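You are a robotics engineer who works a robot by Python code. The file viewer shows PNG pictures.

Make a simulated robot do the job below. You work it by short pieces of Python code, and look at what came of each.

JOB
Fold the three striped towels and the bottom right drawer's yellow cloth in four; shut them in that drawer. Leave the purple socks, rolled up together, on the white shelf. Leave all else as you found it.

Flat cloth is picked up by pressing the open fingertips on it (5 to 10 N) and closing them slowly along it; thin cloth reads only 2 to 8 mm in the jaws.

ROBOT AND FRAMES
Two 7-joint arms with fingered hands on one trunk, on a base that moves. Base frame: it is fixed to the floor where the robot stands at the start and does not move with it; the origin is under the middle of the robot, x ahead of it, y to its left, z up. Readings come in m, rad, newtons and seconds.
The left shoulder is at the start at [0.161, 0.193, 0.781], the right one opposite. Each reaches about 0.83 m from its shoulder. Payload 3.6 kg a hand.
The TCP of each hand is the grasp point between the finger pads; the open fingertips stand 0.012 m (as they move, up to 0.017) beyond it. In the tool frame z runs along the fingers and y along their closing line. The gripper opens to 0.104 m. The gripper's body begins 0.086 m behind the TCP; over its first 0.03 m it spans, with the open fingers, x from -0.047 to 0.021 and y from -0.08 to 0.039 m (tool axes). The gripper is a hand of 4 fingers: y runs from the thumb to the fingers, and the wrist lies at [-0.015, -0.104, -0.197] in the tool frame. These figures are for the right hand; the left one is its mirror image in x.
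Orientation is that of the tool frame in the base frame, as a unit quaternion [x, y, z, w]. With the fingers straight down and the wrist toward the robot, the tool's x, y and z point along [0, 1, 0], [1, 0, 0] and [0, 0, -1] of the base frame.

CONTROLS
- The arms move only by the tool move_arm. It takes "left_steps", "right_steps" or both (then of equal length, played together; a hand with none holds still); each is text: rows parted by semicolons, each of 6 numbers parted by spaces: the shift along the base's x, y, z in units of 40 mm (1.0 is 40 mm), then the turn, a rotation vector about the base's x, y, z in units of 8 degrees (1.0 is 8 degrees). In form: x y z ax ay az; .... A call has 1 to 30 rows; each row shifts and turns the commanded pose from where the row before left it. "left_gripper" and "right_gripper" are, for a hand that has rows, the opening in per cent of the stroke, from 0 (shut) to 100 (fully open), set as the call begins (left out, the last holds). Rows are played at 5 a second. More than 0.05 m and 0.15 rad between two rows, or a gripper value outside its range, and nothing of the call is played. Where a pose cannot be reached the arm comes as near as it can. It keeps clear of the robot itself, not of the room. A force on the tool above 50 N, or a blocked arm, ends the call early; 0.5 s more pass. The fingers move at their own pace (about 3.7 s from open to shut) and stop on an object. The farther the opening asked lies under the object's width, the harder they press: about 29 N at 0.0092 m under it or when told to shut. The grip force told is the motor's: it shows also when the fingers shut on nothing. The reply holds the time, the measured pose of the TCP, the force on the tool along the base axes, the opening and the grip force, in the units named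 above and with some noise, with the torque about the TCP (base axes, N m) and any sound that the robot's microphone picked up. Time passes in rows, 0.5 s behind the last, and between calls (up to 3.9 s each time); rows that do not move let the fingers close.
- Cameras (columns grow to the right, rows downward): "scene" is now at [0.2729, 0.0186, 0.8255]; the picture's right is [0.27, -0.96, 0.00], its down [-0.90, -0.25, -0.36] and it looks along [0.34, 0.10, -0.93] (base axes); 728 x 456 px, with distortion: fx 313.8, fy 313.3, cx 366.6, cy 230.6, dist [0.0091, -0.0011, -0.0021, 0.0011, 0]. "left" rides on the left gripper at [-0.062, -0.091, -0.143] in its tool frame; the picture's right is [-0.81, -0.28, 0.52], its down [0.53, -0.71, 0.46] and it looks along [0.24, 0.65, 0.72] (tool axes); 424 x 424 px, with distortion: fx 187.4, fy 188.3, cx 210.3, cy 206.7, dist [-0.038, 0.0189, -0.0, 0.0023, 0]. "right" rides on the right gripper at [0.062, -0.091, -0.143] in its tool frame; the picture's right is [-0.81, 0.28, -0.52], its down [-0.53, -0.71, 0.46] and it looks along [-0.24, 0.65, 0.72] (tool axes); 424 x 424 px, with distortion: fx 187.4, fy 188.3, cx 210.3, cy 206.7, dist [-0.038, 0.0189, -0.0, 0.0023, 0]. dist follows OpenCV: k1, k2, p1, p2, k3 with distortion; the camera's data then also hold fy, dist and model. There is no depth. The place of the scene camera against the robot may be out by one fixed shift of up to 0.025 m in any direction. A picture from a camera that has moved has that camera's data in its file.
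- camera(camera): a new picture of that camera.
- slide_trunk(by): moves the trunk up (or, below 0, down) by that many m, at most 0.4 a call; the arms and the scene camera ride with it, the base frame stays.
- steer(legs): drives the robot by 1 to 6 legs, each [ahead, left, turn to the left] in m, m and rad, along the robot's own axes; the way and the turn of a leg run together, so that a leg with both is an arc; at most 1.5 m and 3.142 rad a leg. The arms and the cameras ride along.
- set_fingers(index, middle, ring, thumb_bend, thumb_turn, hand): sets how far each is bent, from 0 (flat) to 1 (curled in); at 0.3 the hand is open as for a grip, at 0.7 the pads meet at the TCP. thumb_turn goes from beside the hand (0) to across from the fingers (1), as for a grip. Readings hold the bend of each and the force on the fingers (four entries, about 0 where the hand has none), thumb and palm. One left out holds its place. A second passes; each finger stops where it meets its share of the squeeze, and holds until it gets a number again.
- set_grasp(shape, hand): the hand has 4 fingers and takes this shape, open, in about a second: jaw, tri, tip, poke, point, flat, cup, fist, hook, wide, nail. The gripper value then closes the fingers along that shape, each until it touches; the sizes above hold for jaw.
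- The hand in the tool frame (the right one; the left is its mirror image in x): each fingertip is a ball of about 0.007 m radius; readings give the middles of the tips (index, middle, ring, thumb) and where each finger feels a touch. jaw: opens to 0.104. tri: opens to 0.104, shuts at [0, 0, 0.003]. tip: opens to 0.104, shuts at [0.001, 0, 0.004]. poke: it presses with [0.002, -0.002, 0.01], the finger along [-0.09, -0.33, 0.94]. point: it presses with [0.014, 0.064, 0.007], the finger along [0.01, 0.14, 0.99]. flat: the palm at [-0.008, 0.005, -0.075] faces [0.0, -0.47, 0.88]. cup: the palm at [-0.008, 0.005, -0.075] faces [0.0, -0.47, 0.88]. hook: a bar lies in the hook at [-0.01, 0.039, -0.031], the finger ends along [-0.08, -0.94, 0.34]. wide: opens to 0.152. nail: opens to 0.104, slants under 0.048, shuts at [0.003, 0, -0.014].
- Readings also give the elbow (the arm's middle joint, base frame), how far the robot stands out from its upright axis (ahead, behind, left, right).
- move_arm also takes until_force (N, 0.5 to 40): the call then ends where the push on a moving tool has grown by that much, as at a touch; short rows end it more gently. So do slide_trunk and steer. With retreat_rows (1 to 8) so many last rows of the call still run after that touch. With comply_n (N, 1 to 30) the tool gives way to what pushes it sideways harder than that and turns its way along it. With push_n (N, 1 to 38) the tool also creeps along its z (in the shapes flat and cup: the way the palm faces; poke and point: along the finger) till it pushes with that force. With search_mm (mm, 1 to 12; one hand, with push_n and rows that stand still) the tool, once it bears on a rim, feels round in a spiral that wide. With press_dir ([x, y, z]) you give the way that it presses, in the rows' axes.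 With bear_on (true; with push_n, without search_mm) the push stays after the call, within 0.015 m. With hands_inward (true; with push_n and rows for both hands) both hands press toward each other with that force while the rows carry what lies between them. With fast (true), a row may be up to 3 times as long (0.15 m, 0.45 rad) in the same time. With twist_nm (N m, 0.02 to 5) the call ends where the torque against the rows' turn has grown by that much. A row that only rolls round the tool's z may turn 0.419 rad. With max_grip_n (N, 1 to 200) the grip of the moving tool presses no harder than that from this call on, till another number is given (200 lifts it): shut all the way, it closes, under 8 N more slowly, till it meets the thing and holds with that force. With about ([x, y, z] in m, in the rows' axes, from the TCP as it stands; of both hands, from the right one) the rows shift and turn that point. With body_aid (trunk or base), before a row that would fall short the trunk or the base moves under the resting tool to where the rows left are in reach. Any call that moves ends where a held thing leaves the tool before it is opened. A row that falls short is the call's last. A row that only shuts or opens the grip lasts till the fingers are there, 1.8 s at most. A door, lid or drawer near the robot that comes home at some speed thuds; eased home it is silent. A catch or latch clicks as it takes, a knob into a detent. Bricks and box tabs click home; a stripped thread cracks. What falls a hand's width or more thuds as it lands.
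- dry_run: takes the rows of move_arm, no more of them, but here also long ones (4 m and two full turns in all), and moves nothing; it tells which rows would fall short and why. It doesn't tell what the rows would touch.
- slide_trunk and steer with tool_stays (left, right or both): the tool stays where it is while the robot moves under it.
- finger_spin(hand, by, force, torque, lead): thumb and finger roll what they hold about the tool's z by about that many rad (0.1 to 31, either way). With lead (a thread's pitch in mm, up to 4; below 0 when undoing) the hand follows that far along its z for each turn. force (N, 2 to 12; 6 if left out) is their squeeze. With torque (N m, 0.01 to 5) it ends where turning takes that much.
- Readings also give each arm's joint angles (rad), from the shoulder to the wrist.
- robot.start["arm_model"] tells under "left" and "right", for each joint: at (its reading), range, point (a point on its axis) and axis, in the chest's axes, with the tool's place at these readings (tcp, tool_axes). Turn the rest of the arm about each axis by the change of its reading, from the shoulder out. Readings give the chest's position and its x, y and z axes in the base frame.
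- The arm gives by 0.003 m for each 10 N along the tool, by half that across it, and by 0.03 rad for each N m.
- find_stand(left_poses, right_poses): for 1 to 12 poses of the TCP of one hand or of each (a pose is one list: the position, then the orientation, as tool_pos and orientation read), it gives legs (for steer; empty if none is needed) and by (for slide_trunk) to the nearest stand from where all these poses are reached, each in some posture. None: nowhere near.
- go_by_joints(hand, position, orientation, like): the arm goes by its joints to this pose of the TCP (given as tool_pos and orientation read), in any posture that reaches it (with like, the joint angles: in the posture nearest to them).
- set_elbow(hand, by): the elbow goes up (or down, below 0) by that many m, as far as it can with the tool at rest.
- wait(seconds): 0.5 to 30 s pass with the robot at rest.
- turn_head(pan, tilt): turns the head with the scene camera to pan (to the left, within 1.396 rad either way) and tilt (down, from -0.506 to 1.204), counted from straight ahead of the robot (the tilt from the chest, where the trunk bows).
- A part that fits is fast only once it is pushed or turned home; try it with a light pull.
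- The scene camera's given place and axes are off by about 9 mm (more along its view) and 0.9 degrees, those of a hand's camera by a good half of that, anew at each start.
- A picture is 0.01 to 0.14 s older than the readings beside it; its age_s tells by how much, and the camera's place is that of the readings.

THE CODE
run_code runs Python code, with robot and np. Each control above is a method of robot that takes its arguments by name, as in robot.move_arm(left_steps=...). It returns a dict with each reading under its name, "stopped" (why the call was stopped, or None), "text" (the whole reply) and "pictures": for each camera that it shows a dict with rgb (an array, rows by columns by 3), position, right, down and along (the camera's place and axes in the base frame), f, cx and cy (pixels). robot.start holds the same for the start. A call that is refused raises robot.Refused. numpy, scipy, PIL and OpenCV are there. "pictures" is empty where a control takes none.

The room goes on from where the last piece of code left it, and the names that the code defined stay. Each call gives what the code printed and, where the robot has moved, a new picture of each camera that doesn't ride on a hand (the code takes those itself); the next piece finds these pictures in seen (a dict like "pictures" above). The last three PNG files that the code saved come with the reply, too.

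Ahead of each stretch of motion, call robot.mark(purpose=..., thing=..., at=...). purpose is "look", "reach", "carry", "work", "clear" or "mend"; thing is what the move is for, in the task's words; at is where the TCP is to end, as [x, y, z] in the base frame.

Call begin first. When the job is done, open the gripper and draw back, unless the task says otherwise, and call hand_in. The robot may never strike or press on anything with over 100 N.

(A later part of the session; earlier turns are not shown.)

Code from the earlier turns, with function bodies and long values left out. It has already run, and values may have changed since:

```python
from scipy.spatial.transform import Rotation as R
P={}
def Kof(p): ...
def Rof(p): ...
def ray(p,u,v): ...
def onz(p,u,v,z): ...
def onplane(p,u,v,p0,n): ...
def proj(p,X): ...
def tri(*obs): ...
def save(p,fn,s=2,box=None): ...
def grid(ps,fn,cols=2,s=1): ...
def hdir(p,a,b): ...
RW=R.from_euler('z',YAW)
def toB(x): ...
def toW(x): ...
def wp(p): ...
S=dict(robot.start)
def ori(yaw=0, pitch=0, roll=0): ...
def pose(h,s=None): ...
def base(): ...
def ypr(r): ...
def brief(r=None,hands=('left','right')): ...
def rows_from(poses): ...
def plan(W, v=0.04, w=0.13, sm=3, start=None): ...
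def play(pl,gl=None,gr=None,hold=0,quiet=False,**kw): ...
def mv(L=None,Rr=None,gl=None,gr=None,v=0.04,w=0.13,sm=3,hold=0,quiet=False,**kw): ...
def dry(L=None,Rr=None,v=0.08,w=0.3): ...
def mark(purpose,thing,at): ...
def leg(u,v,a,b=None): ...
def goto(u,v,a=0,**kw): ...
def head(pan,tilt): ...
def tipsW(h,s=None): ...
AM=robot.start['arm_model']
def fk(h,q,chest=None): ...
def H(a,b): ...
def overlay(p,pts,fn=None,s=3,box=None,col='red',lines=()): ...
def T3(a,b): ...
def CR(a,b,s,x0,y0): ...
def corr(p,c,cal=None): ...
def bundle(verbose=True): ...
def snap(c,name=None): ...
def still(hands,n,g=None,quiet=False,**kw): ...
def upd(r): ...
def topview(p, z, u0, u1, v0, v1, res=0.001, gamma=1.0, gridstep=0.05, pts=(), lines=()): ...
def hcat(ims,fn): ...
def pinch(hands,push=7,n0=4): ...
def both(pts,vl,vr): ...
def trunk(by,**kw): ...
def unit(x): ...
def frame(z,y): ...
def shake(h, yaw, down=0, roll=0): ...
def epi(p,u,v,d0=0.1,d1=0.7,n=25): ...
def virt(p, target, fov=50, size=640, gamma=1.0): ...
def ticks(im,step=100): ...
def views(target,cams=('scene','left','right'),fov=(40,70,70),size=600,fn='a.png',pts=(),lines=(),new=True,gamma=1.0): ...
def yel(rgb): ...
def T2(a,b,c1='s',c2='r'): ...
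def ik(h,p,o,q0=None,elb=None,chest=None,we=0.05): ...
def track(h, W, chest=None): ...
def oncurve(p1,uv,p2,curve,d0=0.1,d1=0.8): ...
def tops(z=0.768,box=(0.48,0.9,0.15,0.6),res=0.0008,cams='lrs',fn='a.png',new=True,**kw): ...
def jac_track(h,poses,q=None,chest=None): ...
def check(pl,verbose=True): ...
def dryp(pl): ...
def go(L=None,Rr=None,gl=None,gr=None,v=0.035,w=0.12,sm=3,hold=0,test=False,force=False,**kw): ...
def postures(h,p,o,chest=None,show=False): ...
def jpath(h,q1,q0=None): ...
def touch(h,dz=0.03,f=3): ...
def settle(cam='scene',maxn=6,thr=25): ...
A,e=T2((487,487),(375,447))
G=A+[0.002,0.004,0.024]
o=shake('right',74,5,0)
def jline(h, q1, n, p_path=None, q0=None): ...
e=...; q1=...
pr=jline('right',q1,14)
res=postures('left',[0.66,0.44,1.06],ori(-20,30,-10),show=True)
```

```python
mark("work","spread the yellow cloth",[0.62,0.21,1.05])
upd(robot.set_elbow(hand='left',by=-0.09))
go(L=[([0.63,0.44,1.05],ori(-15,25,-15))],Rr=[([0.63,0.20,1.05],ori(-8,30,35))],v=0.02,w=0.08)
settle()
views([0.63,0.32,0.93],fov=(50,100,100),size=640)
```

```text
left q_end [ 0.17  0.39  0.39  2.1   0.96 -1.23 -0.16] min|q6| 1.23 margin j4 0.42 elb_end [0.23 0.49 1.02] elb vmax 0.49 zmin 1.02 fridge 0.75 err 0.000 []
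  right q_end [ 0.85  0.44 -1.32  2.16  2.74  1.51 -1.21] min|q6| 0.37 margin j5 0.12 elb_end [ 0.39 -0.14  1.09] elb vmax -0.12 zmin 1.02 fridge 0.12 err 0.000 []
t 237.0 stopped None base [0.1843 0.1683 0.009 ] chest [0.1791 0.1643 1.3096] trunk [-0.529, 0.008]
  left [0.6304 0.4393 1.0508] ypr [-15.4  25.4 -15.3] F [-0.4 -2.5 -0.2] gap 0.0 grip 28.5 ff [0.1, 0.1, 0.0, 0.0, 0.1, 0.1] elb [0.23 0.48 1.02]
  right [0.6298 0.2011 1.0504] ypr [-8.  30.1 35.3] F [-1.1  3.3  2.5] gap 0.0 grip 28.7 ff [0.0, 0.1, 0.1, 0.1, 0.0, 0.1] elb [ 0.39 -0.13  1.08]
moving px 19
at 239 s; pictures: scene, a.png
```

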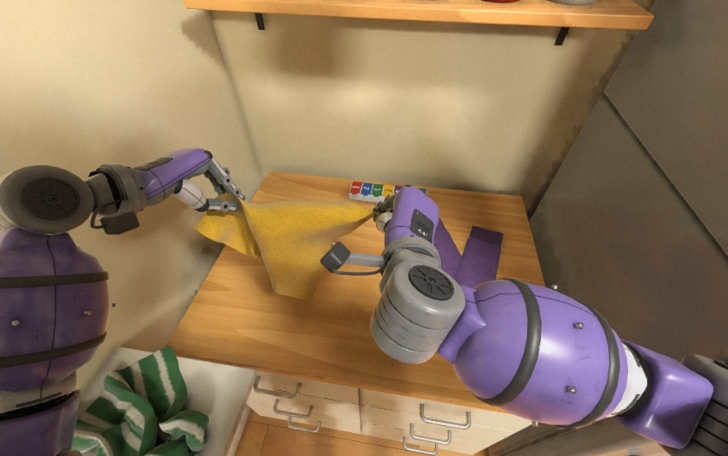

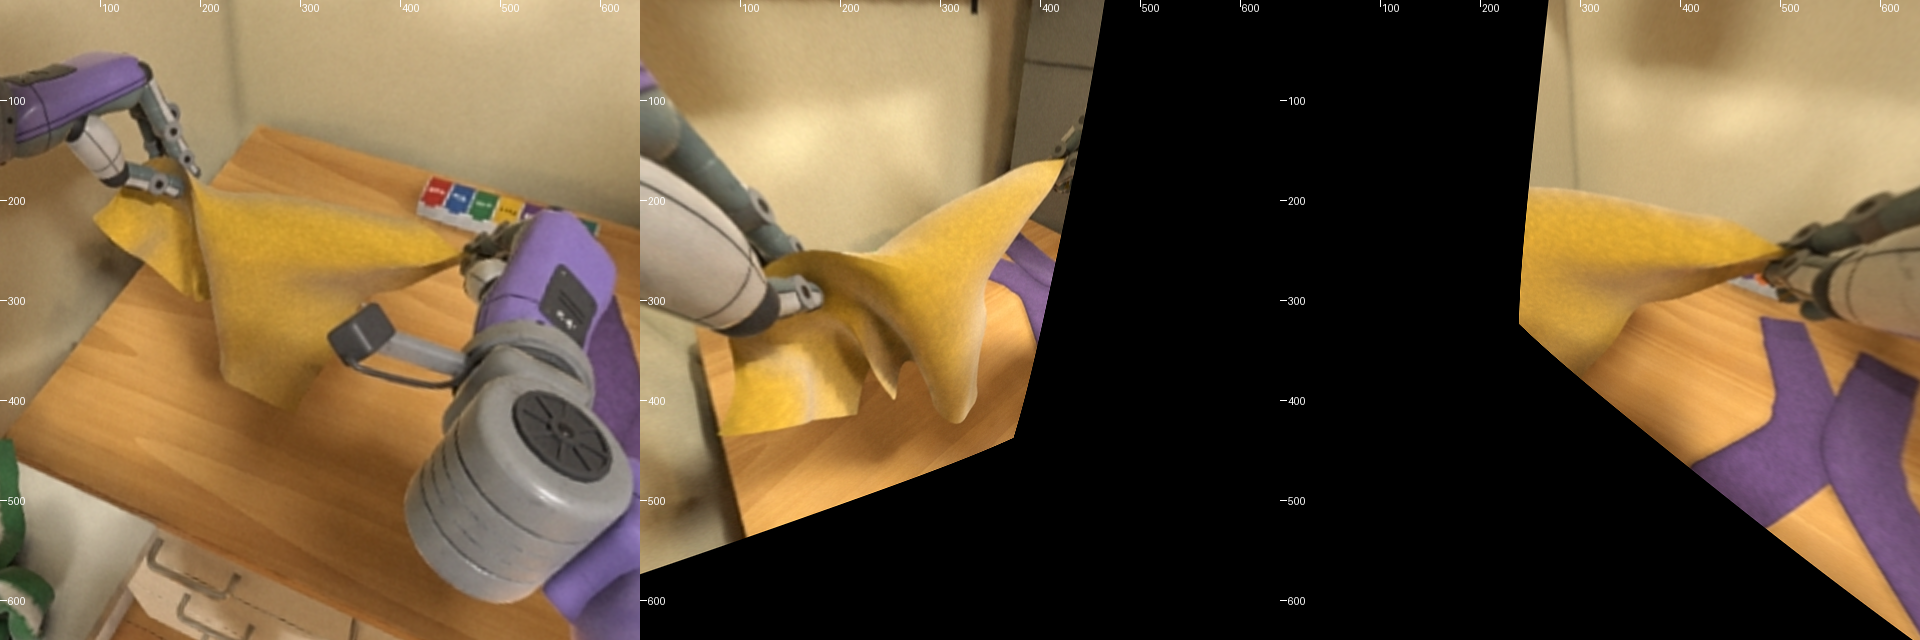

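```python
mark("work","spread the yellow cloth",[0.78,0.22,0.8])
pts=[(0.59,1.0),(0.60,0.965),(0.68,0.885),(0.775,0.805)]
WL=[([u,0.452,z],None) for u,z in pts]; WR=[([u,0.22,z],ori(-12,28,30)) for u,z in pts]
go(WL,WR,v=0.016)
tops(z=0.763,box=(0.45,0.92,0.1,0.62),res=0.0009)
```

```text
left q_end [ 0.73  0.25  0.31  0.55  1.34 -0.74 -1.38] min|q6| 0.74 margin j4 0.41 elb_end [0.38 0.44 1.07] elb vmax 0.48 zmin 1.01 fridge 0.72 err 0.000 []
  right q_end [ 0.88 -0.08 -1.45  0.59  2.4   0.75 -0.56] min|q6| 0.75 margin j5 0.14 elb_end [0.41 0.03 1.08] elb vmax 0.03 zmin 1.06 fridge 0.15 err 0.000 []
t 244.4 stopped None base [0.1843 0.1682 0.009 ] chest [0.1792 0.1643 1.3095] trunk [-0.529, 0.008]
  left [0.7743 0.452  0.8047] ypr [-15.1  25.2 -15.3] F [-0.6 -1.9 -0.5] gap 0.0 grip 28.7 ff [0.1, 0.0, 0.0, 0.1, 0.1, 0.0] elb [0.38 0.44 1.07]
  right [0.774  0.2199 0.806 ] ypr [-11.7  28.2  29.9] F [-0.9  2.2  2.2] gap 0.0 grip 29.6 ff [0.0, 0.1, 0.0, 0.0, 0.1, 0.0] elb [0.4  0.03 1.08]
at 245 s; pictures: scene, a.png
```

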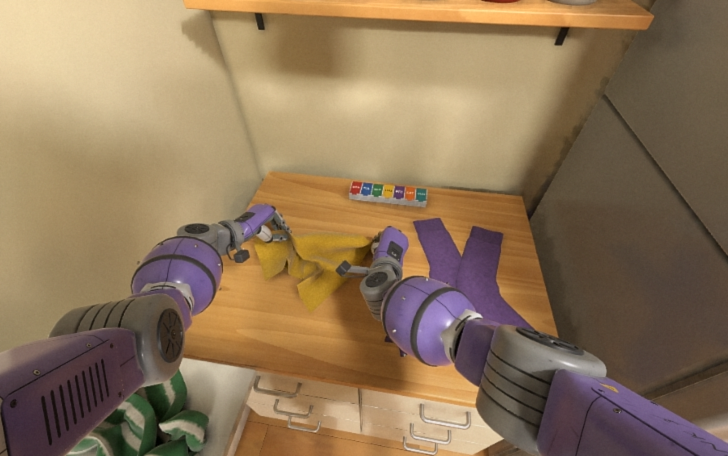

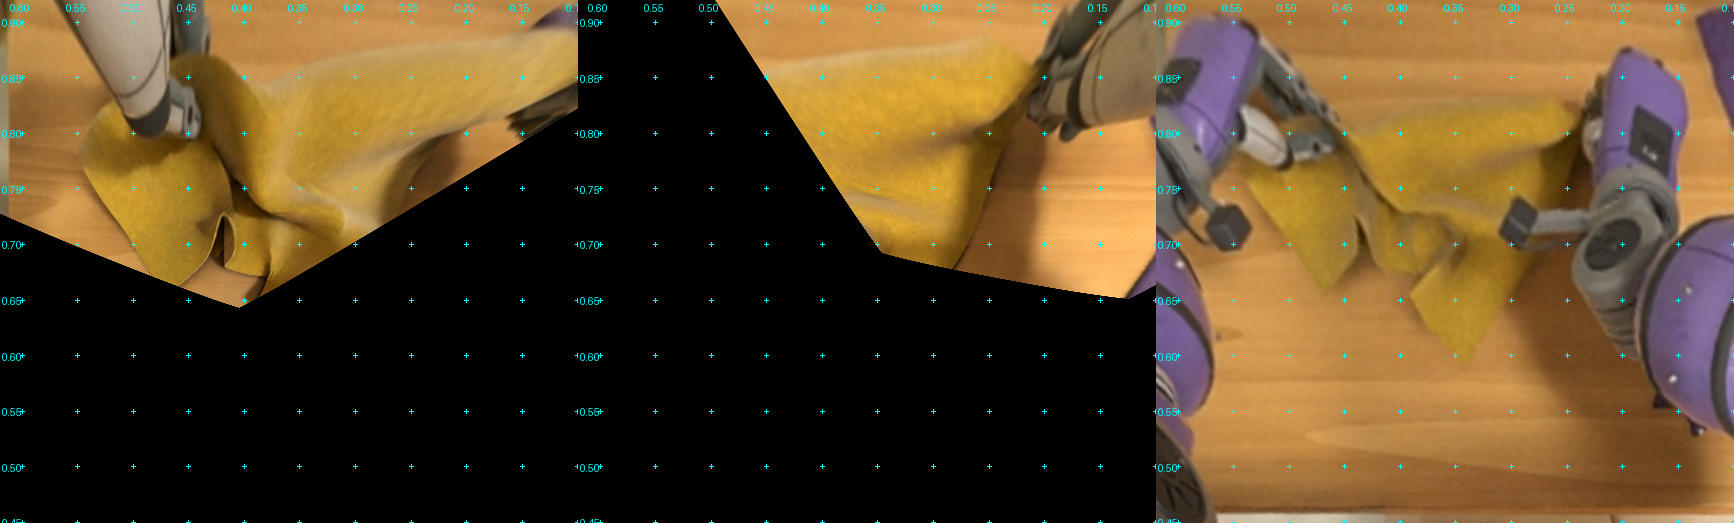

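```python
mark("reach","a second corner of the yellow cloth",[0.637,0.339,0.775])
still(['left'],4,g=58,quiet=True)
go(L=[([0.765,0.47,0.86],None),([0.66,0.37,0.85],ori(-8,5,0)),([0.637,0.339,0.82],ori(-6,1,0)),([0.637,0.339,0.787],None)],v=[0.02,0.035,0.03,0.015])
tops(z=0.763,box=(0.5,0.85,0.18,0.55),res=0.0006,cams='ls',pts=tipsW('left'))
```

```text
left q_end [ 0.2   0.05 -0.03  1.58  0.11 -0.96 -0.09] min|q6| 0.74 margin j2 0.45 elb_end [0.24 0.37 1.  ] elb vmax 0.45 zmin 1.00 fridge 0.66 err 0.000 []
t 249.7 stopped None base [0.1843 0.1682 0.009 ] chest [0.179  0.1641 1.3096] trunk [-0.529, 0.008]
  left [0.6369 0.339  0.7877] ypr [-6.1  0.9 -0.1] F [-0.1 -0.1 -0.1] gap 0.0601 grip 0.2 ff [0.1, 0.0, 0.1, 0.1, 0.0, 0.1] elb [0.25 0.42 1.  ]
at 250 s; pictures: scene, a.png
```

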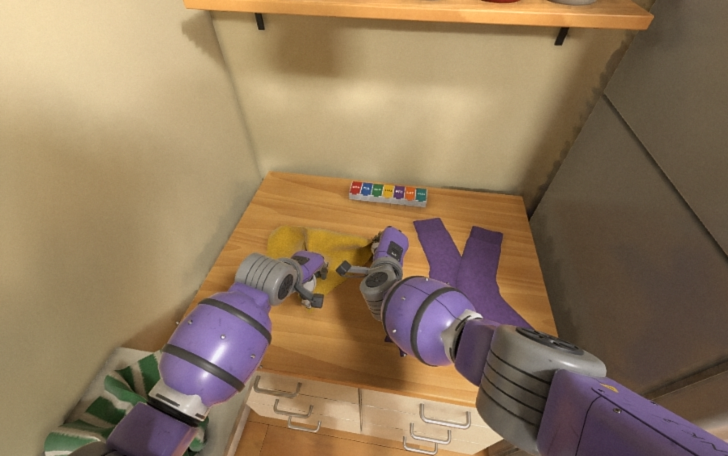

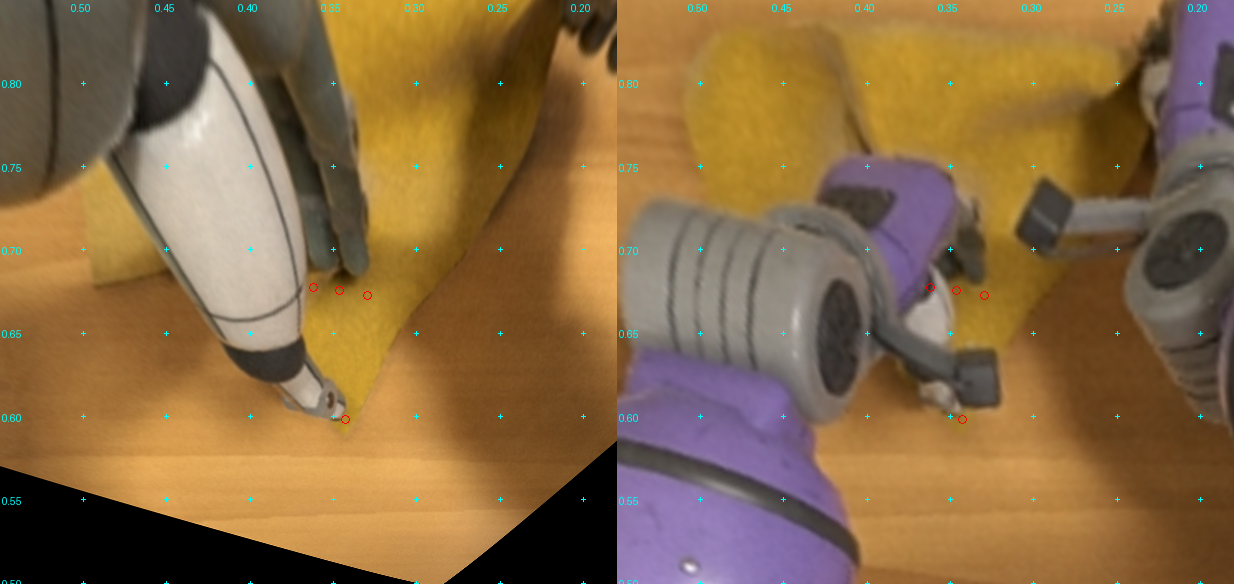

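```python
mark("work","spread the yellow cloth",[0.66,0.45,1.12])
touch(['left']); print(pose('left')[0]); pinch(['left'],push=6,n0=3)
go(L=[([0.64,0.36,0.84],None),([0.68,0.43,1.0],ori(-10,20,-10)),([0.70,0.445,1.11],ori(-10,35,-15))],Rr=[([0.76,0.21,0.86],None),([0.71,0.21,1.0],None),([0.70,0.21,1.11],ori(-10,38,30))],v=0.025)
settle()
views([0.68,0.33,0.96],fov=(50,100,100),size=640)
```

```text
[0.6375 0.3388 0.7737]
stopped: stopped in row 2 (left hand): the held thing left the tool; the commanded pose is now the measured one
t 258.1 stopped None base [0.1843 0.1682 0.009 ] chest [0.1789 0.1641 1.3096] trunk [-0.529, 0.008]
  left [0.6374 0.3387 0.7724] ypr [-5.9  1.1 -0.2] F [ 1.3 -0.2  4.4] gap 0.0 grip 29.1 ff [0.1, 0.0, 0.0, 0.0, 0.0, 0.0] elb [0.25 0.42 1.  ]
  tipsep left [ 0.0023 -0.003 ]
  left q_end [ 0.32  0.51  0.23  2.03  0.83 -0.99  0.07] min|q6| 0.91 margin j4 0.49 elb_end [0.27 0.51 1.05] elb vmax 0.51 zmin 1.00 fridge 0.71 err 0.000 []
  right q_end [ 1.01  0.29 -1.26  1.96  2.75  1.58 -1.34] min|q6| 0.78 margin j5 0.08 elb_end [ 0.44 -0.09  1.11] elb vmax 0.01 zmin 1.07 fridge 0.19 err 0.000 []
t 262.4 stopped None base [0.1843 0.1682 0.009 ] chest [0.1796 0.1642 1.3092] trunk [-0.529, 0.008]
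  left [0.7    0.4455 1.1083] ypr [-10.   35.1 -14.8] F [ 0.3 -0.8 -0.5] gap 0.0 grip 3.0 ff [0.1, 0.1, 0.0, 0.0, 0.1, 0.0] elb [0.27 0.52 1.05]
  right [0.6998 0.2099 1.1098] ypr [-10.1  37.9  29.9] F [-0.5  1.   2.6] gap 0.0 grip 28.8 ff [0.1, 0.0, 0.0, 0.1, 0.0, 0.0] elb [ 0.42 -0.08  1.09]
moving px 35
moving px 0
at 265 s; pictures: scene, a.png
```

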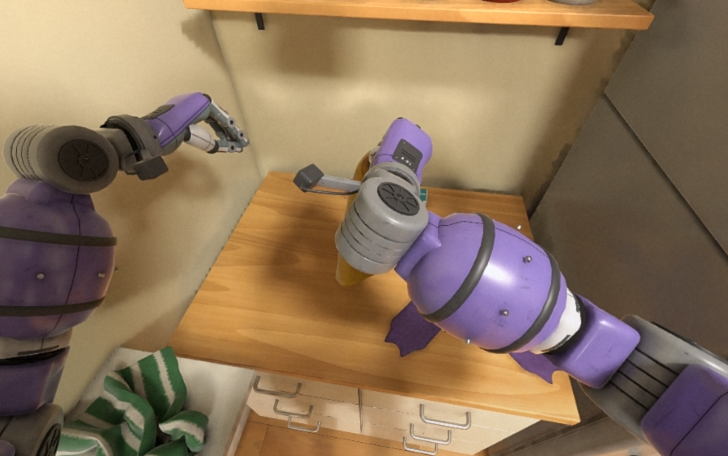

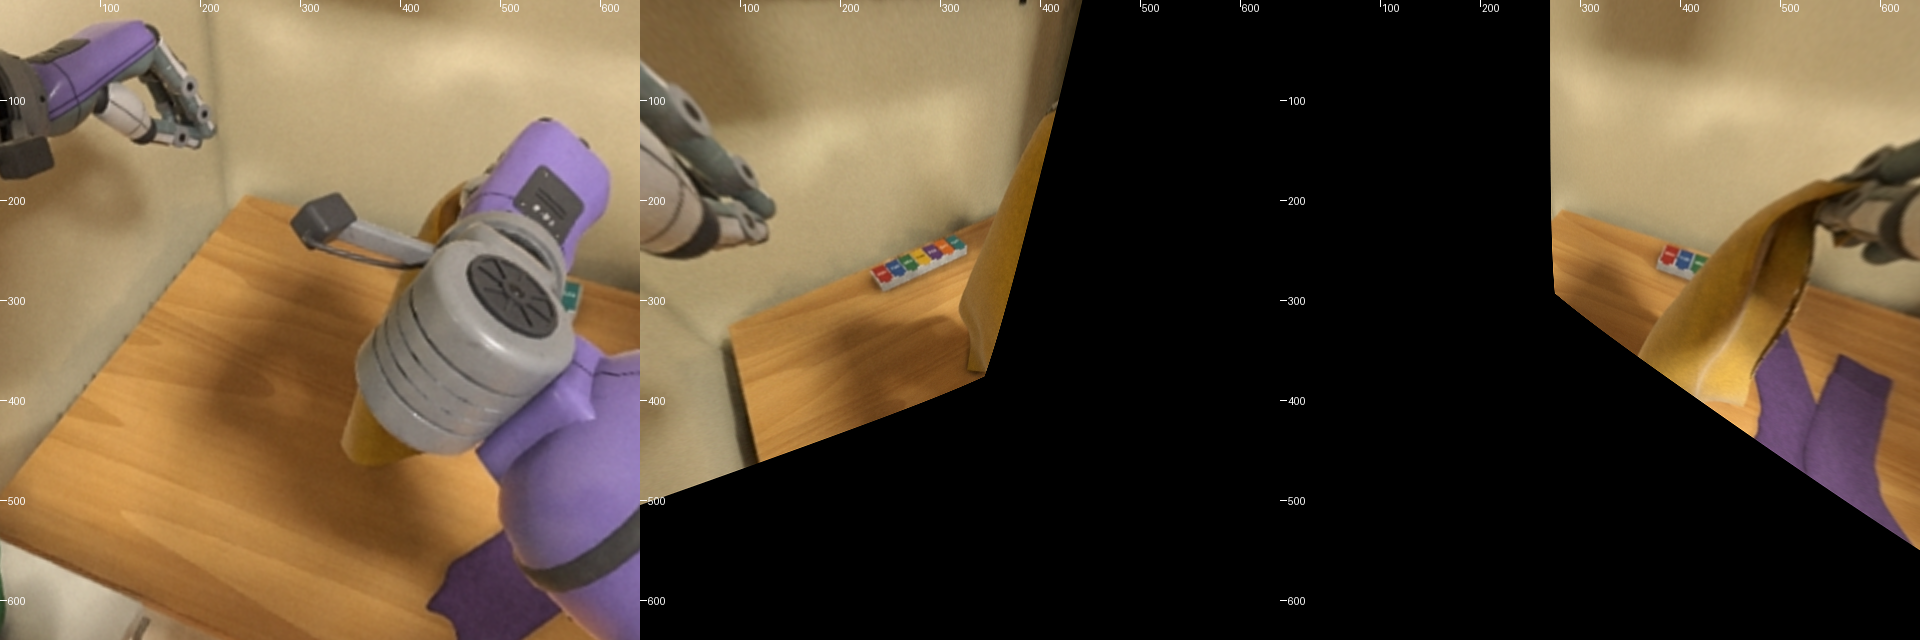

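```python
Hp=[0.72,0.17,1.21];Ho=ori(35,52,0)
res=postures('right',Hp,Ho,show=True); print(S['right_joint angles'])
q1=[q for a,q,m,e in res if a==30 and q[5]<0][0]; jpath('right',q1)
res=postures('left',[0.60,0.36,0.93],shake('left',-45,5,0),show=True); print(S['left_joint angles'])
```

```text
-15 [ 0.57 -0.29 -0.01  2.07  0.51 -1.13 -0.53] m 0.12 [0.35 0.06 1.04]
   0 [ 0.59 -0.07 -0.15  2.07  0.53 -1.02 -0.3 ] m 0.33 [ 0.36 -0.    1.04]
   15 [ 0.63  0.14 -0.3   2.07  0.5  -0.9  -0.06] m 0.45 [ 0.37 -0.06  1.04]
   30 [ 0.72  0.34 -0.47  2.07  0.44 -0.8   0.22] m 0.45 [ 0.38 -0.12  1.07]
   45 [ 0.85  0.53 -0.67  2.07  0.33 -0.71  0.53] m 0.45 [ 0.4  -0.17  1.11]
   60 [ 1.03  0.68 -0.92  2.07  0.17 -0.65  0.89] m 0.45 [ 0.41 -0.2   1.16]
   80 [ 1.39  0.8  -1.36  2.07 -0.09 -0.63  1.42] m 0.45 [ 0.43 -0.23  1.23]
[0.909, 0.246, -1.147, 1.965, 2.684, 1.543, -1.445]
  tcp path [[0.7, 0.21, 1.11], [0.71, 0.22, 1.26], [0.66, 0.24, 1.36], [0.62, 0.27, 1.35], [0.65, 0.26, 1.29], [0.72, 0.17, 1.21]] elb v -0.12 -0.08 elb zmin 1.07
   -15 [-0.1  -0.3   0.52  1.78  1.53 -0.7  -0.22] m 0.10 [0.15 0.28 1.01]
   -15 [-0.1  -0.3   0.52  1.78 -1.61  0.7   2.92] m 0.08 [0.15 0.28 1.01]
   0 [-0.18 -0.12  0.33  1.78  1.7  -0.49 -0.23] m 0.28 [0.12 0.33 1.  ]
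   0 [-0.18 -0.12  0.33  1.78 -1.44  0.49  2.91] m 0.09 [0.12 0.33 1.  ]
   15 [-0.22  0.07  0.15  1.78 -1.15  0.29  2.76] m 0.24 [0.11 0.38 1.01]
   15 [-0.22  0.07  0.15  1.78  1.99 -0.29 -0.38] m 0.47 [0.11 0.38 1.01]
   30 [-0.24  0.27 -0.02  1.78 -0.24  0.15  2.  ] m 0.67 [0.11 0.44 1.02]
   30 [-0.24  0.26 -0.02  1.78  2.86 -0.15 -1.11] m 0.00 [0.11 0.44 1.02]
   30 [-0.23  0.33 -0.08  1.78 -2.86 -0.15 -1.62] m 0.00 [0.11 0.45 1.02]
   45 [-0.21  0.46 -0.2   1.78  0.99  0.23  0.91] m 0.74 [0.12 0.49 1.03]
   45 [-0.21  0.46 -0.2   1.78 -2.16 -0.23 -2.23] m 0.71 [0.12 0.49 1.03]
   60 [-0.14  0.65 -0.41  1.78  1.38  0.43  0.66] m 0.74 [0.15 0.54 1.05]
   60 [-0.14  0.65 -0.41  1.78 -1.77 -0.43 -2.48] m 0.52 [0.15 0.54 1.05]
   80 [ 0.06  0.86 -0.79  1.78  1.62  0.71  0.62] m 0.74 [0.2  0.58 1.09]
   80 [ 0.06  0.86 -0.79  1.78 -1.52 -0.71 -2.52] m 0.49 [0.2  0.58 1.09]
[0.312, 0.518, 0.218, 2.028, 0.822, -0.977, 0.082]
at 265 s; pictures: none, as the robot has not moved
```

```python
def joints_to(h,p,o,q):
    r=upd(robot.go_by_joints(hand=h,position=[float(x) for x in toB(p)],orientation=[float(x) for x in (RW*o).as_quat()],like=[float(x) for x in q])); brief(hands=[h]); print(S[h+'_joint angles']); return r
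mark("carry","the yellow cloth",Hp)
joints_to('right',Hp,Ho,np.array([0.66,0.22,-0.37,2.07,0.48,-0.86,0.05]))
mark("reach","a second corner of the yellow cloth",[0.66,0.36,0.93])
go(L=[([0.66,0.36,0.94],shake('left',-72,8,0))],gl=60)
settle()
views([0.71,0.19,0.99],fov=(50,80,100),size=640)
```

```text
Traceback (most recent call last):
  File "code88", line 5, in <module>
    joints_to('right',Hp,Ho,np.array([0.66,0.22,-0.37,2.07,0.48,-0.86,0.05]))
    ~~~~~~~~~^^^^^^^^^^^^^^^^^^^^^^^^^^^^^^^^^^^^^^^^^^^^^^^^^^^^^^^^^^^^^^^^
  File "code88", line 3, in joints_to
    r=upd(robot.go_by_joints(hand=h,position=[float(x) for x in toB(p)],orientation=[float(x) for x in (RW*o).as_quat()],like=[float(x) for x in q])); brief(hands=[h]); print(S[h+'_joint angles']); return r
          ~~~~~~~~~~~~~~~~~~^^^^^^^^^^^^^^^^^^^^^^^^^^^^^^^^^^^^^^^^^^^^^^^^^^^^^^^^^^^^^^^^^^^^^^^^^^^^^^^^^^^^^^^^^^^^^^^^^^^^^^^^^^^^^^^^^^^^^^^^
Refused: it found no way there; nothing moved
at 265 s; pictures: scene
```

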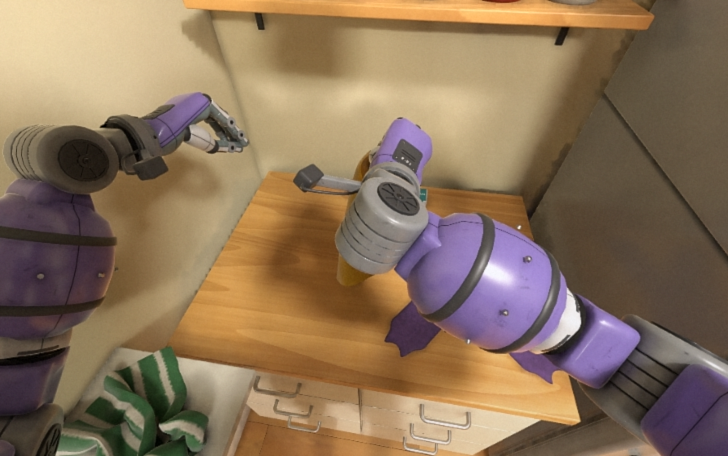

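```python
for o in [ori(25,72,15),ori(20,70,20),ori(28,76,12)]:
    if go(Rr=[([0.73,0.20,1.20],o)],test=True): break
```

```text
right q_end [ 1.03  0.54 -1.23  1.95  2.28  0.91 -1.23] min|q6| 0.91 margin j5 0.19 elb_end [ 0.42 -0.16  1.13] elb vmax -0.08 zmin 1.09 fridge 0.15 err 0.000 []
test True True
at 267 s; pictures: scene
```

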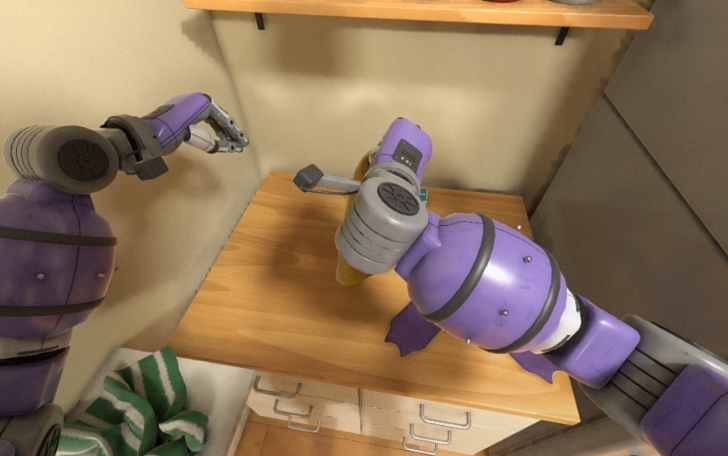

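```python
mark("carry","the yellow cloth",[0.73,0.20,1.21])
go(L=[([0.66,0.385,0.94],shake('left',-72,8,0))],Rr=[([0.73,0.20,1.21],ori(52,72,8))],gl=60)
print(S['right_joint angles'])
Hp=[0.725,0.20,1.21];Ho=ori(42,55,0)
res=postures('right',Hp,Ho); q1=[q for a,q,m,e in res if a==30 and q[5]<0][0]; print(q1); jpath('right',q1)
```

```text
left q_end [ 0.19  0.2   0.35  1.38  1.67 -0.98 -0.1 ] min|q6| 0.89 margin j4 0.50 elb_end [0.24 0.43 1.  ] elb vmax 0.51 zmin 1.00 fridge 0.72 err 0.000 []
  right q_end [ 0.77  0.46 -0.66  1.76  1.94 -0.13 -1.  ] min|q6| 0.01 margin j5 0.18 elb_end [ 0.38 -0.15  1.08] elb vmax -0.08 zmin 1.08 fridge 0.12 err 0.000 []
>> the right forearm leant on something, up to 31 N
t 270.1 stopped stopped in row 10 (right hand): the arm was blocked (forearm on something outside); the commanded pose is now the measured one base [0.1843 0.1682 0.009 ] chest [0.1785 0.1656 1.3098] trunk [-0.529, 0.008]
  left [0.6741 0.4085 1.0024] ypr [ -7.8  27.9 -57.4] F [-0.9 -1.6 -1.3] gap 0.064 grip 0.0 ff [0.1, 0.0, 0.0, 0.1, 0.0, 0.0] elb [0.23 0.46 1.01]
  right [0.7174 0.2083 1.1714] ypr [31.6 62.7 20.6] F [-1.2  3.   2.3] gap 0.0 grip 28.8 ff [0.0, 0.1, 0.1, 0.1, 0.1, 0.0] elb [ 0.41 -0.18  1.13]
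[0.983, 0.595, -1.164, 1.974, 2.52, 0.707, -1.281]
[ 0.741   0.3166 -0.4924  1.9575  0.6312 -0.6573  0.0471]
  tcp path [[0.72, 0.21, 1.17], [0.69, 0.24, 1.25], [0.65, 0.26, 1.28], [0.65, 0.27, 1.27], [0.68, 0.25, 1.25], [0.73, 0.2, 1.21]] elb v -0.18 -0.11 elb zmin 1.07
at 270 s; pictures: scene
```

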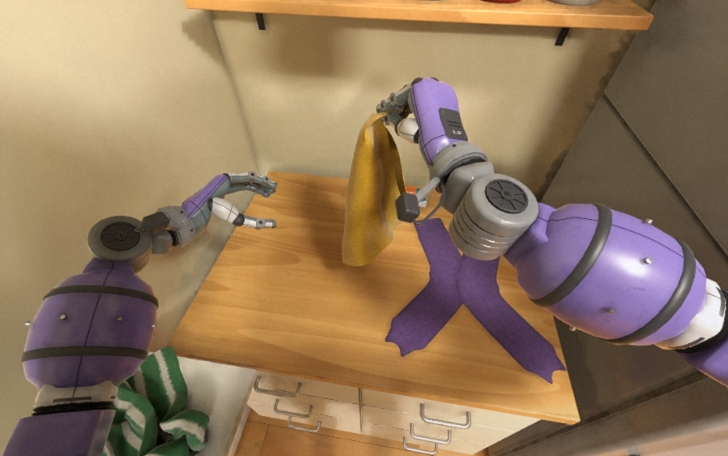

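```python
mark("mend","clear the right elbow from the fridge",[0.717,0.208,1.171])
upd(robot.set_elbow(hand='right',by=-0.085)); brief(hands=['right']); print(S['right_joint angles'])
s1,s11,s4,s6=P['s1'],P['s11'],P['s4'],P['s6']
print('door top front-left',tri((s1,*H(345,192)),(s11,660,204)))
print('door top back-left',tri((s1,*H(262,228)),(s11,648,212)))
print('handle top',tri((s11,692,261),(s1,*H(585,280))),'post',tri((s1,*H(455,378)),(s11,672,249)))
print('door bottom',tri((s4,*H(952,670)),(s6,*H(918,539))))
print('side, back of split',tri((P['s2'],*H(1003,281)),(s11,600,89)))
save(s11,'a.png',5,(560,130,728,330))
```

```text
>> the right forearm leant on something, up to 7 N
t 271.7 stopped None base [0.1843 0.1682 0.009 ] chest [0.1788 0.164  1.31  ] trunk [-0.529, 0.008]
  right [0.7174 0.2071 1.1709] ypr [31.4 62.6 20.6] F [-1.1  2.5  2.7] gap 0.0 grip 28.9 ff [0.1, 0.1, 0.0, 0.0, 0.0, 0.0] elb [ 0.35 -0.12  1.05]
[0.614, 0.346, -0.688, 1.976, 2.848, 0.503, -1.986]
door top front-left (array([ 0.4608, -0.2441,  1.0857]), [0.0072, 0.0072])
door top back-left (array([ 0.4627, -0.2307,  1.067 ]), [0.0005, 0.0005])
handle top (array([ 0.3775, -0.276 ,  1.0499]), [0.0009, 0.0009]) post (array([ 0.4285, -0.2748,  1.0275]), [0.0026, 0.0026])
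door bottom (array([ 0.4374, -0.2471,  0.043 ]), [0.0037, 0.0037])
side, back of split (array([ 1.0503, -0.234 ,  1.0834]), [0.0025, 0.0025])
at 272 s; pictures: scene, a.png
```

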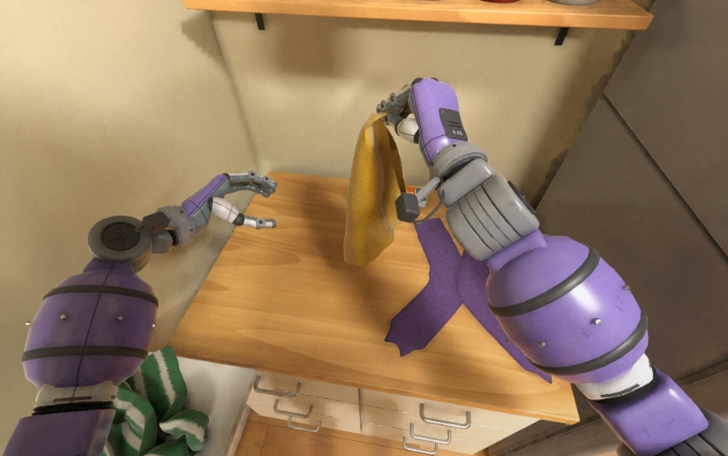

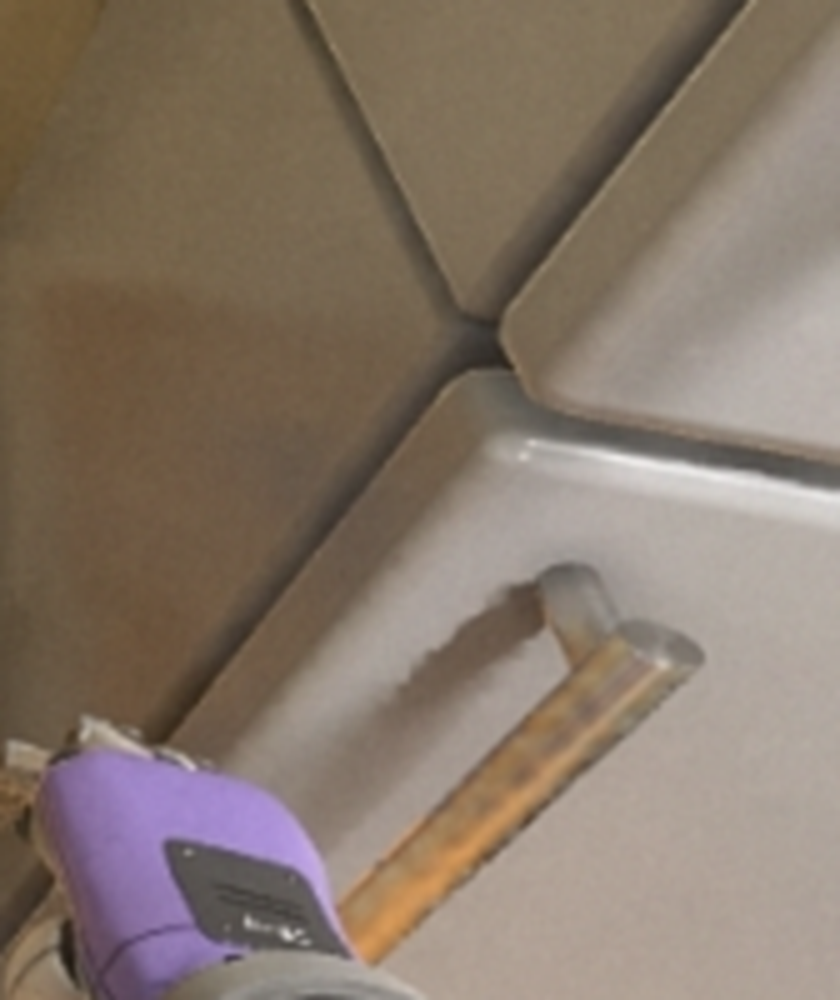

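```python
def fridge_d(E):
    E=np.atleast_2d(E)
    dh=np.sqrt((E[:,0]-0.378)**2+(E[:,1]+0.276)**2+np.maximum(0,E[:,2]-1.05)**2+np.maximum(0,0.64-E[:,2])**2)
    db=np.sqrt(np.maximum(0,0.428-E[:,0])**2+np.maximum(0,E[:,1]+0.23)**2)
    return np.minimum(dh,db).min()
def check(pl,verbose=True,sing=0.2):
    ok=True
    for h,ps in pl.items():
        T=jac_track(h,ps[1:]); Q=np.array([t[0] for t in T]); E=np.array([t[2][3] for t in T]); Wr=np.array([t[2][5] for t in T]); rg=np.array(AM[h]['range'])
        mg=np.minimum(Q-rg[:,0],rg[:,1]-Q).min(0); err=max(t[1] for t in T); dh=min(fridge_d(E),fridge_d(Wr))
        bad=[]
        if E[:,1].max()>0.585 or Wr[:,1].max()>0.61: bad.append('WALL')
        if dh<0.11: bad.append('FRIDGE')
        if np.abs(Q[:,5]).min()<sing: bad.append('SING')
        if err>0.01: bad.append('REACH')
        if verbose or bad: print(' ',h[0],'q',np.round(Q[-1],2),'|q6|>%.2f'%np.abs(Q[:,5]).min(),'m j%d %.2f'%(mg.argmin()+1,mg.min()),'elb',np.round(E[-1],2),('vmax %.2f zmin %.2f'%(E[:,1].max(),E[:,2].min()) if h=='left' else 'fr %.2f'%dh),bad or '')
        if bad and bad!=['REACH']: ok=False
    return ok
q1=[q for a,q,m,e in res if a==15 and q[5]<0][0]; print(q1); jpath('right',q1)
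mark("carry","the yellow cloth",Hp)
joints_to('right',Hp,Ho,q1)
mark("reach","a second corner of the yellow cloth",[0.66,0.385,0.94])
go(L=[([0.66,0.385,0.94],shake('left',-72,8,0))],gl=60)
settle()
views([0.71,0.22,0.99],fov=(50,80,100),size=640)
```

```text
[ 0.6569  0.124  -0.316   1.9575  0.6959 -0.7967 -0.2192]
  tcp path [[0.72, 0.21, 1.17], [0.71, 0.21, 1.26], [0.68, 0.22, 1.3], [0.67, 0.24, 1.29], [0.69, 0.24, 1.26], [0.73, 0.2, 1.21]] elb v -0.12 -0.06 elb zmin 1.05
Traceback (most recent call last):
  File "code92", line 22, in <module>
    joints_to('right',Hp,Ho,q1)
    ~~~~~~~~~^^^^^^^^^^^^^^^^^^
  File "code88", line 3, in joints_to
    r=upd(robot.go_by_joints(hand=h,position=[float(x) for x in toB(p)],orientation=[float(x) for x in (RW*o).as_quat()],like=[float(x) for x in q])); brief(hands=[h]); print(S[h+'_joint angles']); return r
          ~~~~~~~~~~~~~~~~~~^^^^^^^^^^^^^^^^^^^^^^^^^^^^^^^^^^^^^^^^^^^^^^^^^^^^^^^^^^^^^^^^^^^^^^^^^^^^^^^^^^^^^^^^^^^^^^^^^^^^^^^^^^^^^^^^^^^^^^^^
Refused: it found no way there; nothing moved
at 272 s; pictures: scene
```

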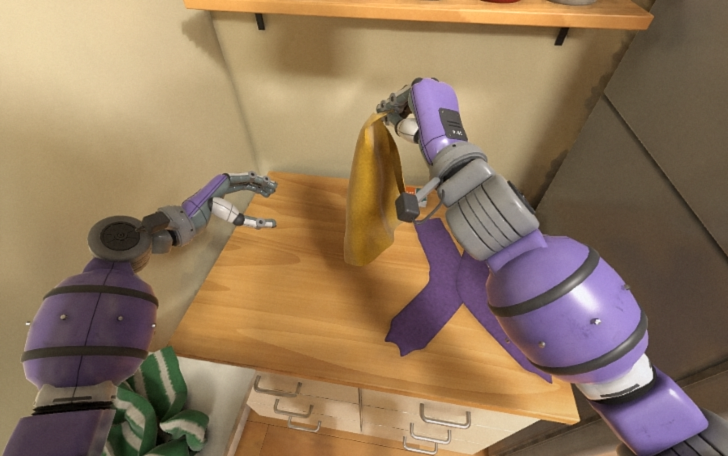

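```python
mark("reach","a second corner of the yellow cloth",[0.66,0.385,0.93])
go(L=[([0.66,0.385,0.93],shake('left',-72,8,0))],Rr=[([0.717,0.207,1.20],ori(22,64,24))],gl=60)
settle()
views([0.71,0.22,0.99],fov=(50,80,100),size=640)
```

```text
l q [ 0.2   0.2   0.35  1.34  1.68 -0.99 -0.15] |q6|>0.90 m j2 0.60 elb [0.24 0.43 1.  ] vmax 0.46 zmin 1.00 
  r q [ 0.56  0.17 -0.64  2.04  2.66  0.7  -2.  ] |q6|>0.52 m j5 0.03 elb [ 0.35 -0.06  1.03] fr 0.14 
t 273.8 stopped None base [0.1843 0.1682 0.009 ] chest [0.1789 0.1641 1.3099] trunk [-0.529, 0.008]
  left [0.6604 0.3849 0.9297] ypr [ 18.    0.1 -81.8] F [-0.9 -2.4 -1.3] gap 0.064 grip 0.0 ff [0.0, 0.1, 0.0, 0.1, 0.1, 0.0] elb [0.24 0.44 1.01]
  right [0.7168 0.2075 1.1999] ypr [22.  64.1 24.1] F [-1.1  2.8  2.3] gap 0.0 grip 29.0 ff [0.0, 0.0, 0.1, 0.0, 0.0, 0.1] elb [ 0.36 -0.08  1.04]
moving px 10
at 275 s; pictures: scene, a.png
```

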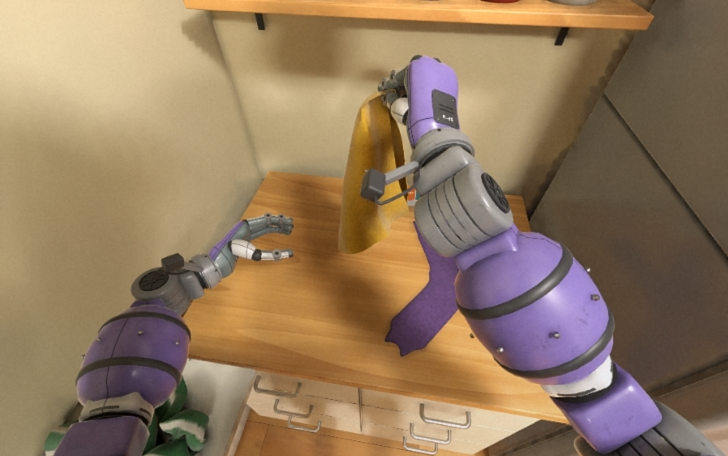

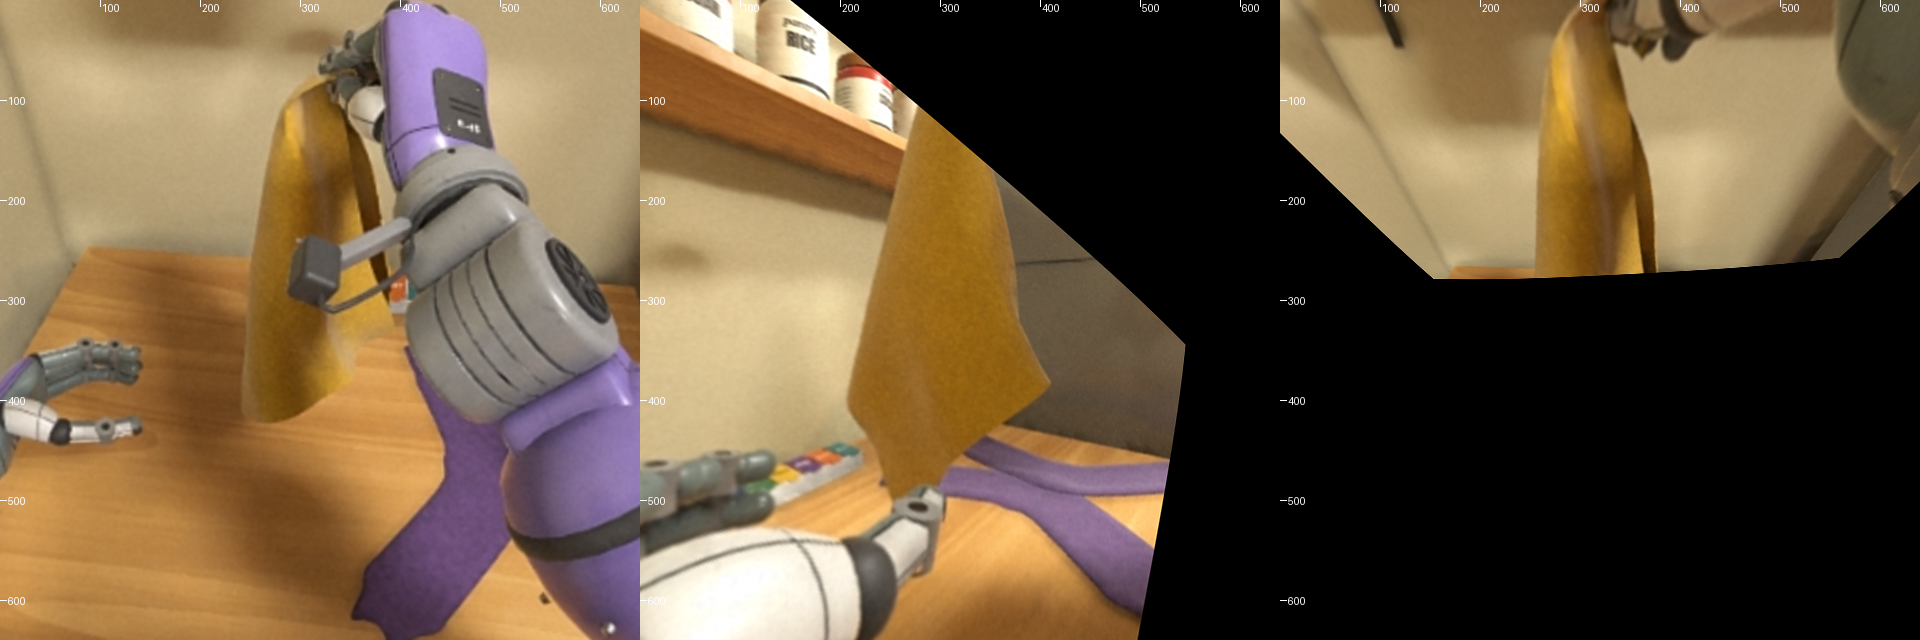

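```python
mark("work","turn the yellow cloth's side corners toward me",[0.73,0.14,1.19])
for o in [ori(-55,45,10),ori(-45,45,10),ori(-35,45,15)]:
    ok=go(L=[([0.585,0.30,0.92],shake('left',-52,8,0))],Rr=[([0.74,0.13,1.19],o)],test=True)
    if ok: break
```

```text
l q [-0.21 -0.17  0.26  1.8   1.56 -0.56 -0.22] |q6|>0.56 m j2 0.23 elb [0.11 0.31 1.01] vmax 0.43 zmin 1.00 
  r q [ 0.92 -0.4  -0.59  1.31  1.79  1.78 -1.95] |q6|>0.78 m j2 0.00 elb [0.41 0.11 1.12] fr 0.17 
test True True
at 275 s; pictures: scene
```

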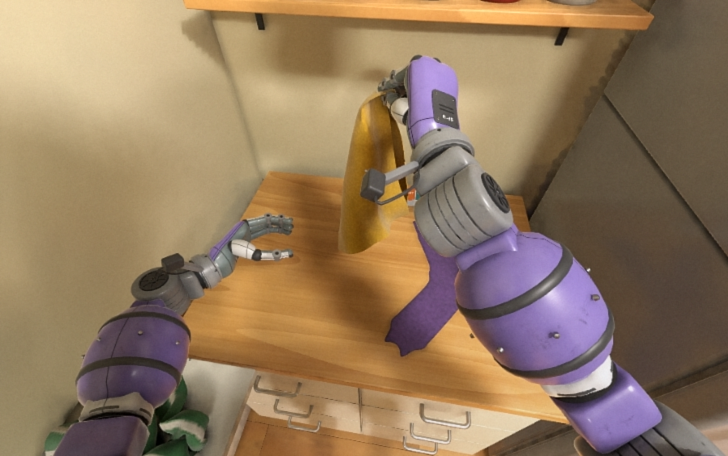

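```python
go(L=[([0.585,0.30,0.92],shake('left',-52,8,0))],Rr=[([0.74,0.11,1.19],ori(-52,45,10))],v=0.02,w=0.09)
settle()
views([0.72,0.15,0.96],cams=('scene','left'),fov=(44,64),size=700)
```

```text
l q [-0.21 -0.17  0.26  1.8   1.56 -0.56 -0.22] |q6|>0.56 m j2 0.23 elb [0.11 0.31 1.01] vmax 0.43 zmin 1.00 
  r q [ 0.88 -0.32 -0.61  1.45  1.85  1.74 -2.01] |q6|>0.77 m j2 0.08 elb [0.41 0.09 1.11] fr 0.17 
t 278.7 stopped None base [0.1843 0.1682 0.009 ] chest [0.1792 0.1643 1.3096] trunk [-0.529, 0.008]
  left [0.585  0.301  0.9202] ypr [ 39.5  -1.7 -82.1] F [-0.4 -2.5 -0.9] gap 0.064 grip 0.1 ff [0.1, 0.0, 0.0, 0.0, 0.0, 0.0] elb [0.1  0.39 1.01]
  right [0.7404 0.1093 1.1901] ypr [-51.9  45.4  10. ] F [ 1.1 -1.  -0.7] gap 0.0 grip 28.9 ff [0.0, 0.0, 0.0, 0.0, 0.0, 0.0] elb [0.45 0.03 1.14]
moving px 0
at 280 s; pictures: scene, a.png
```

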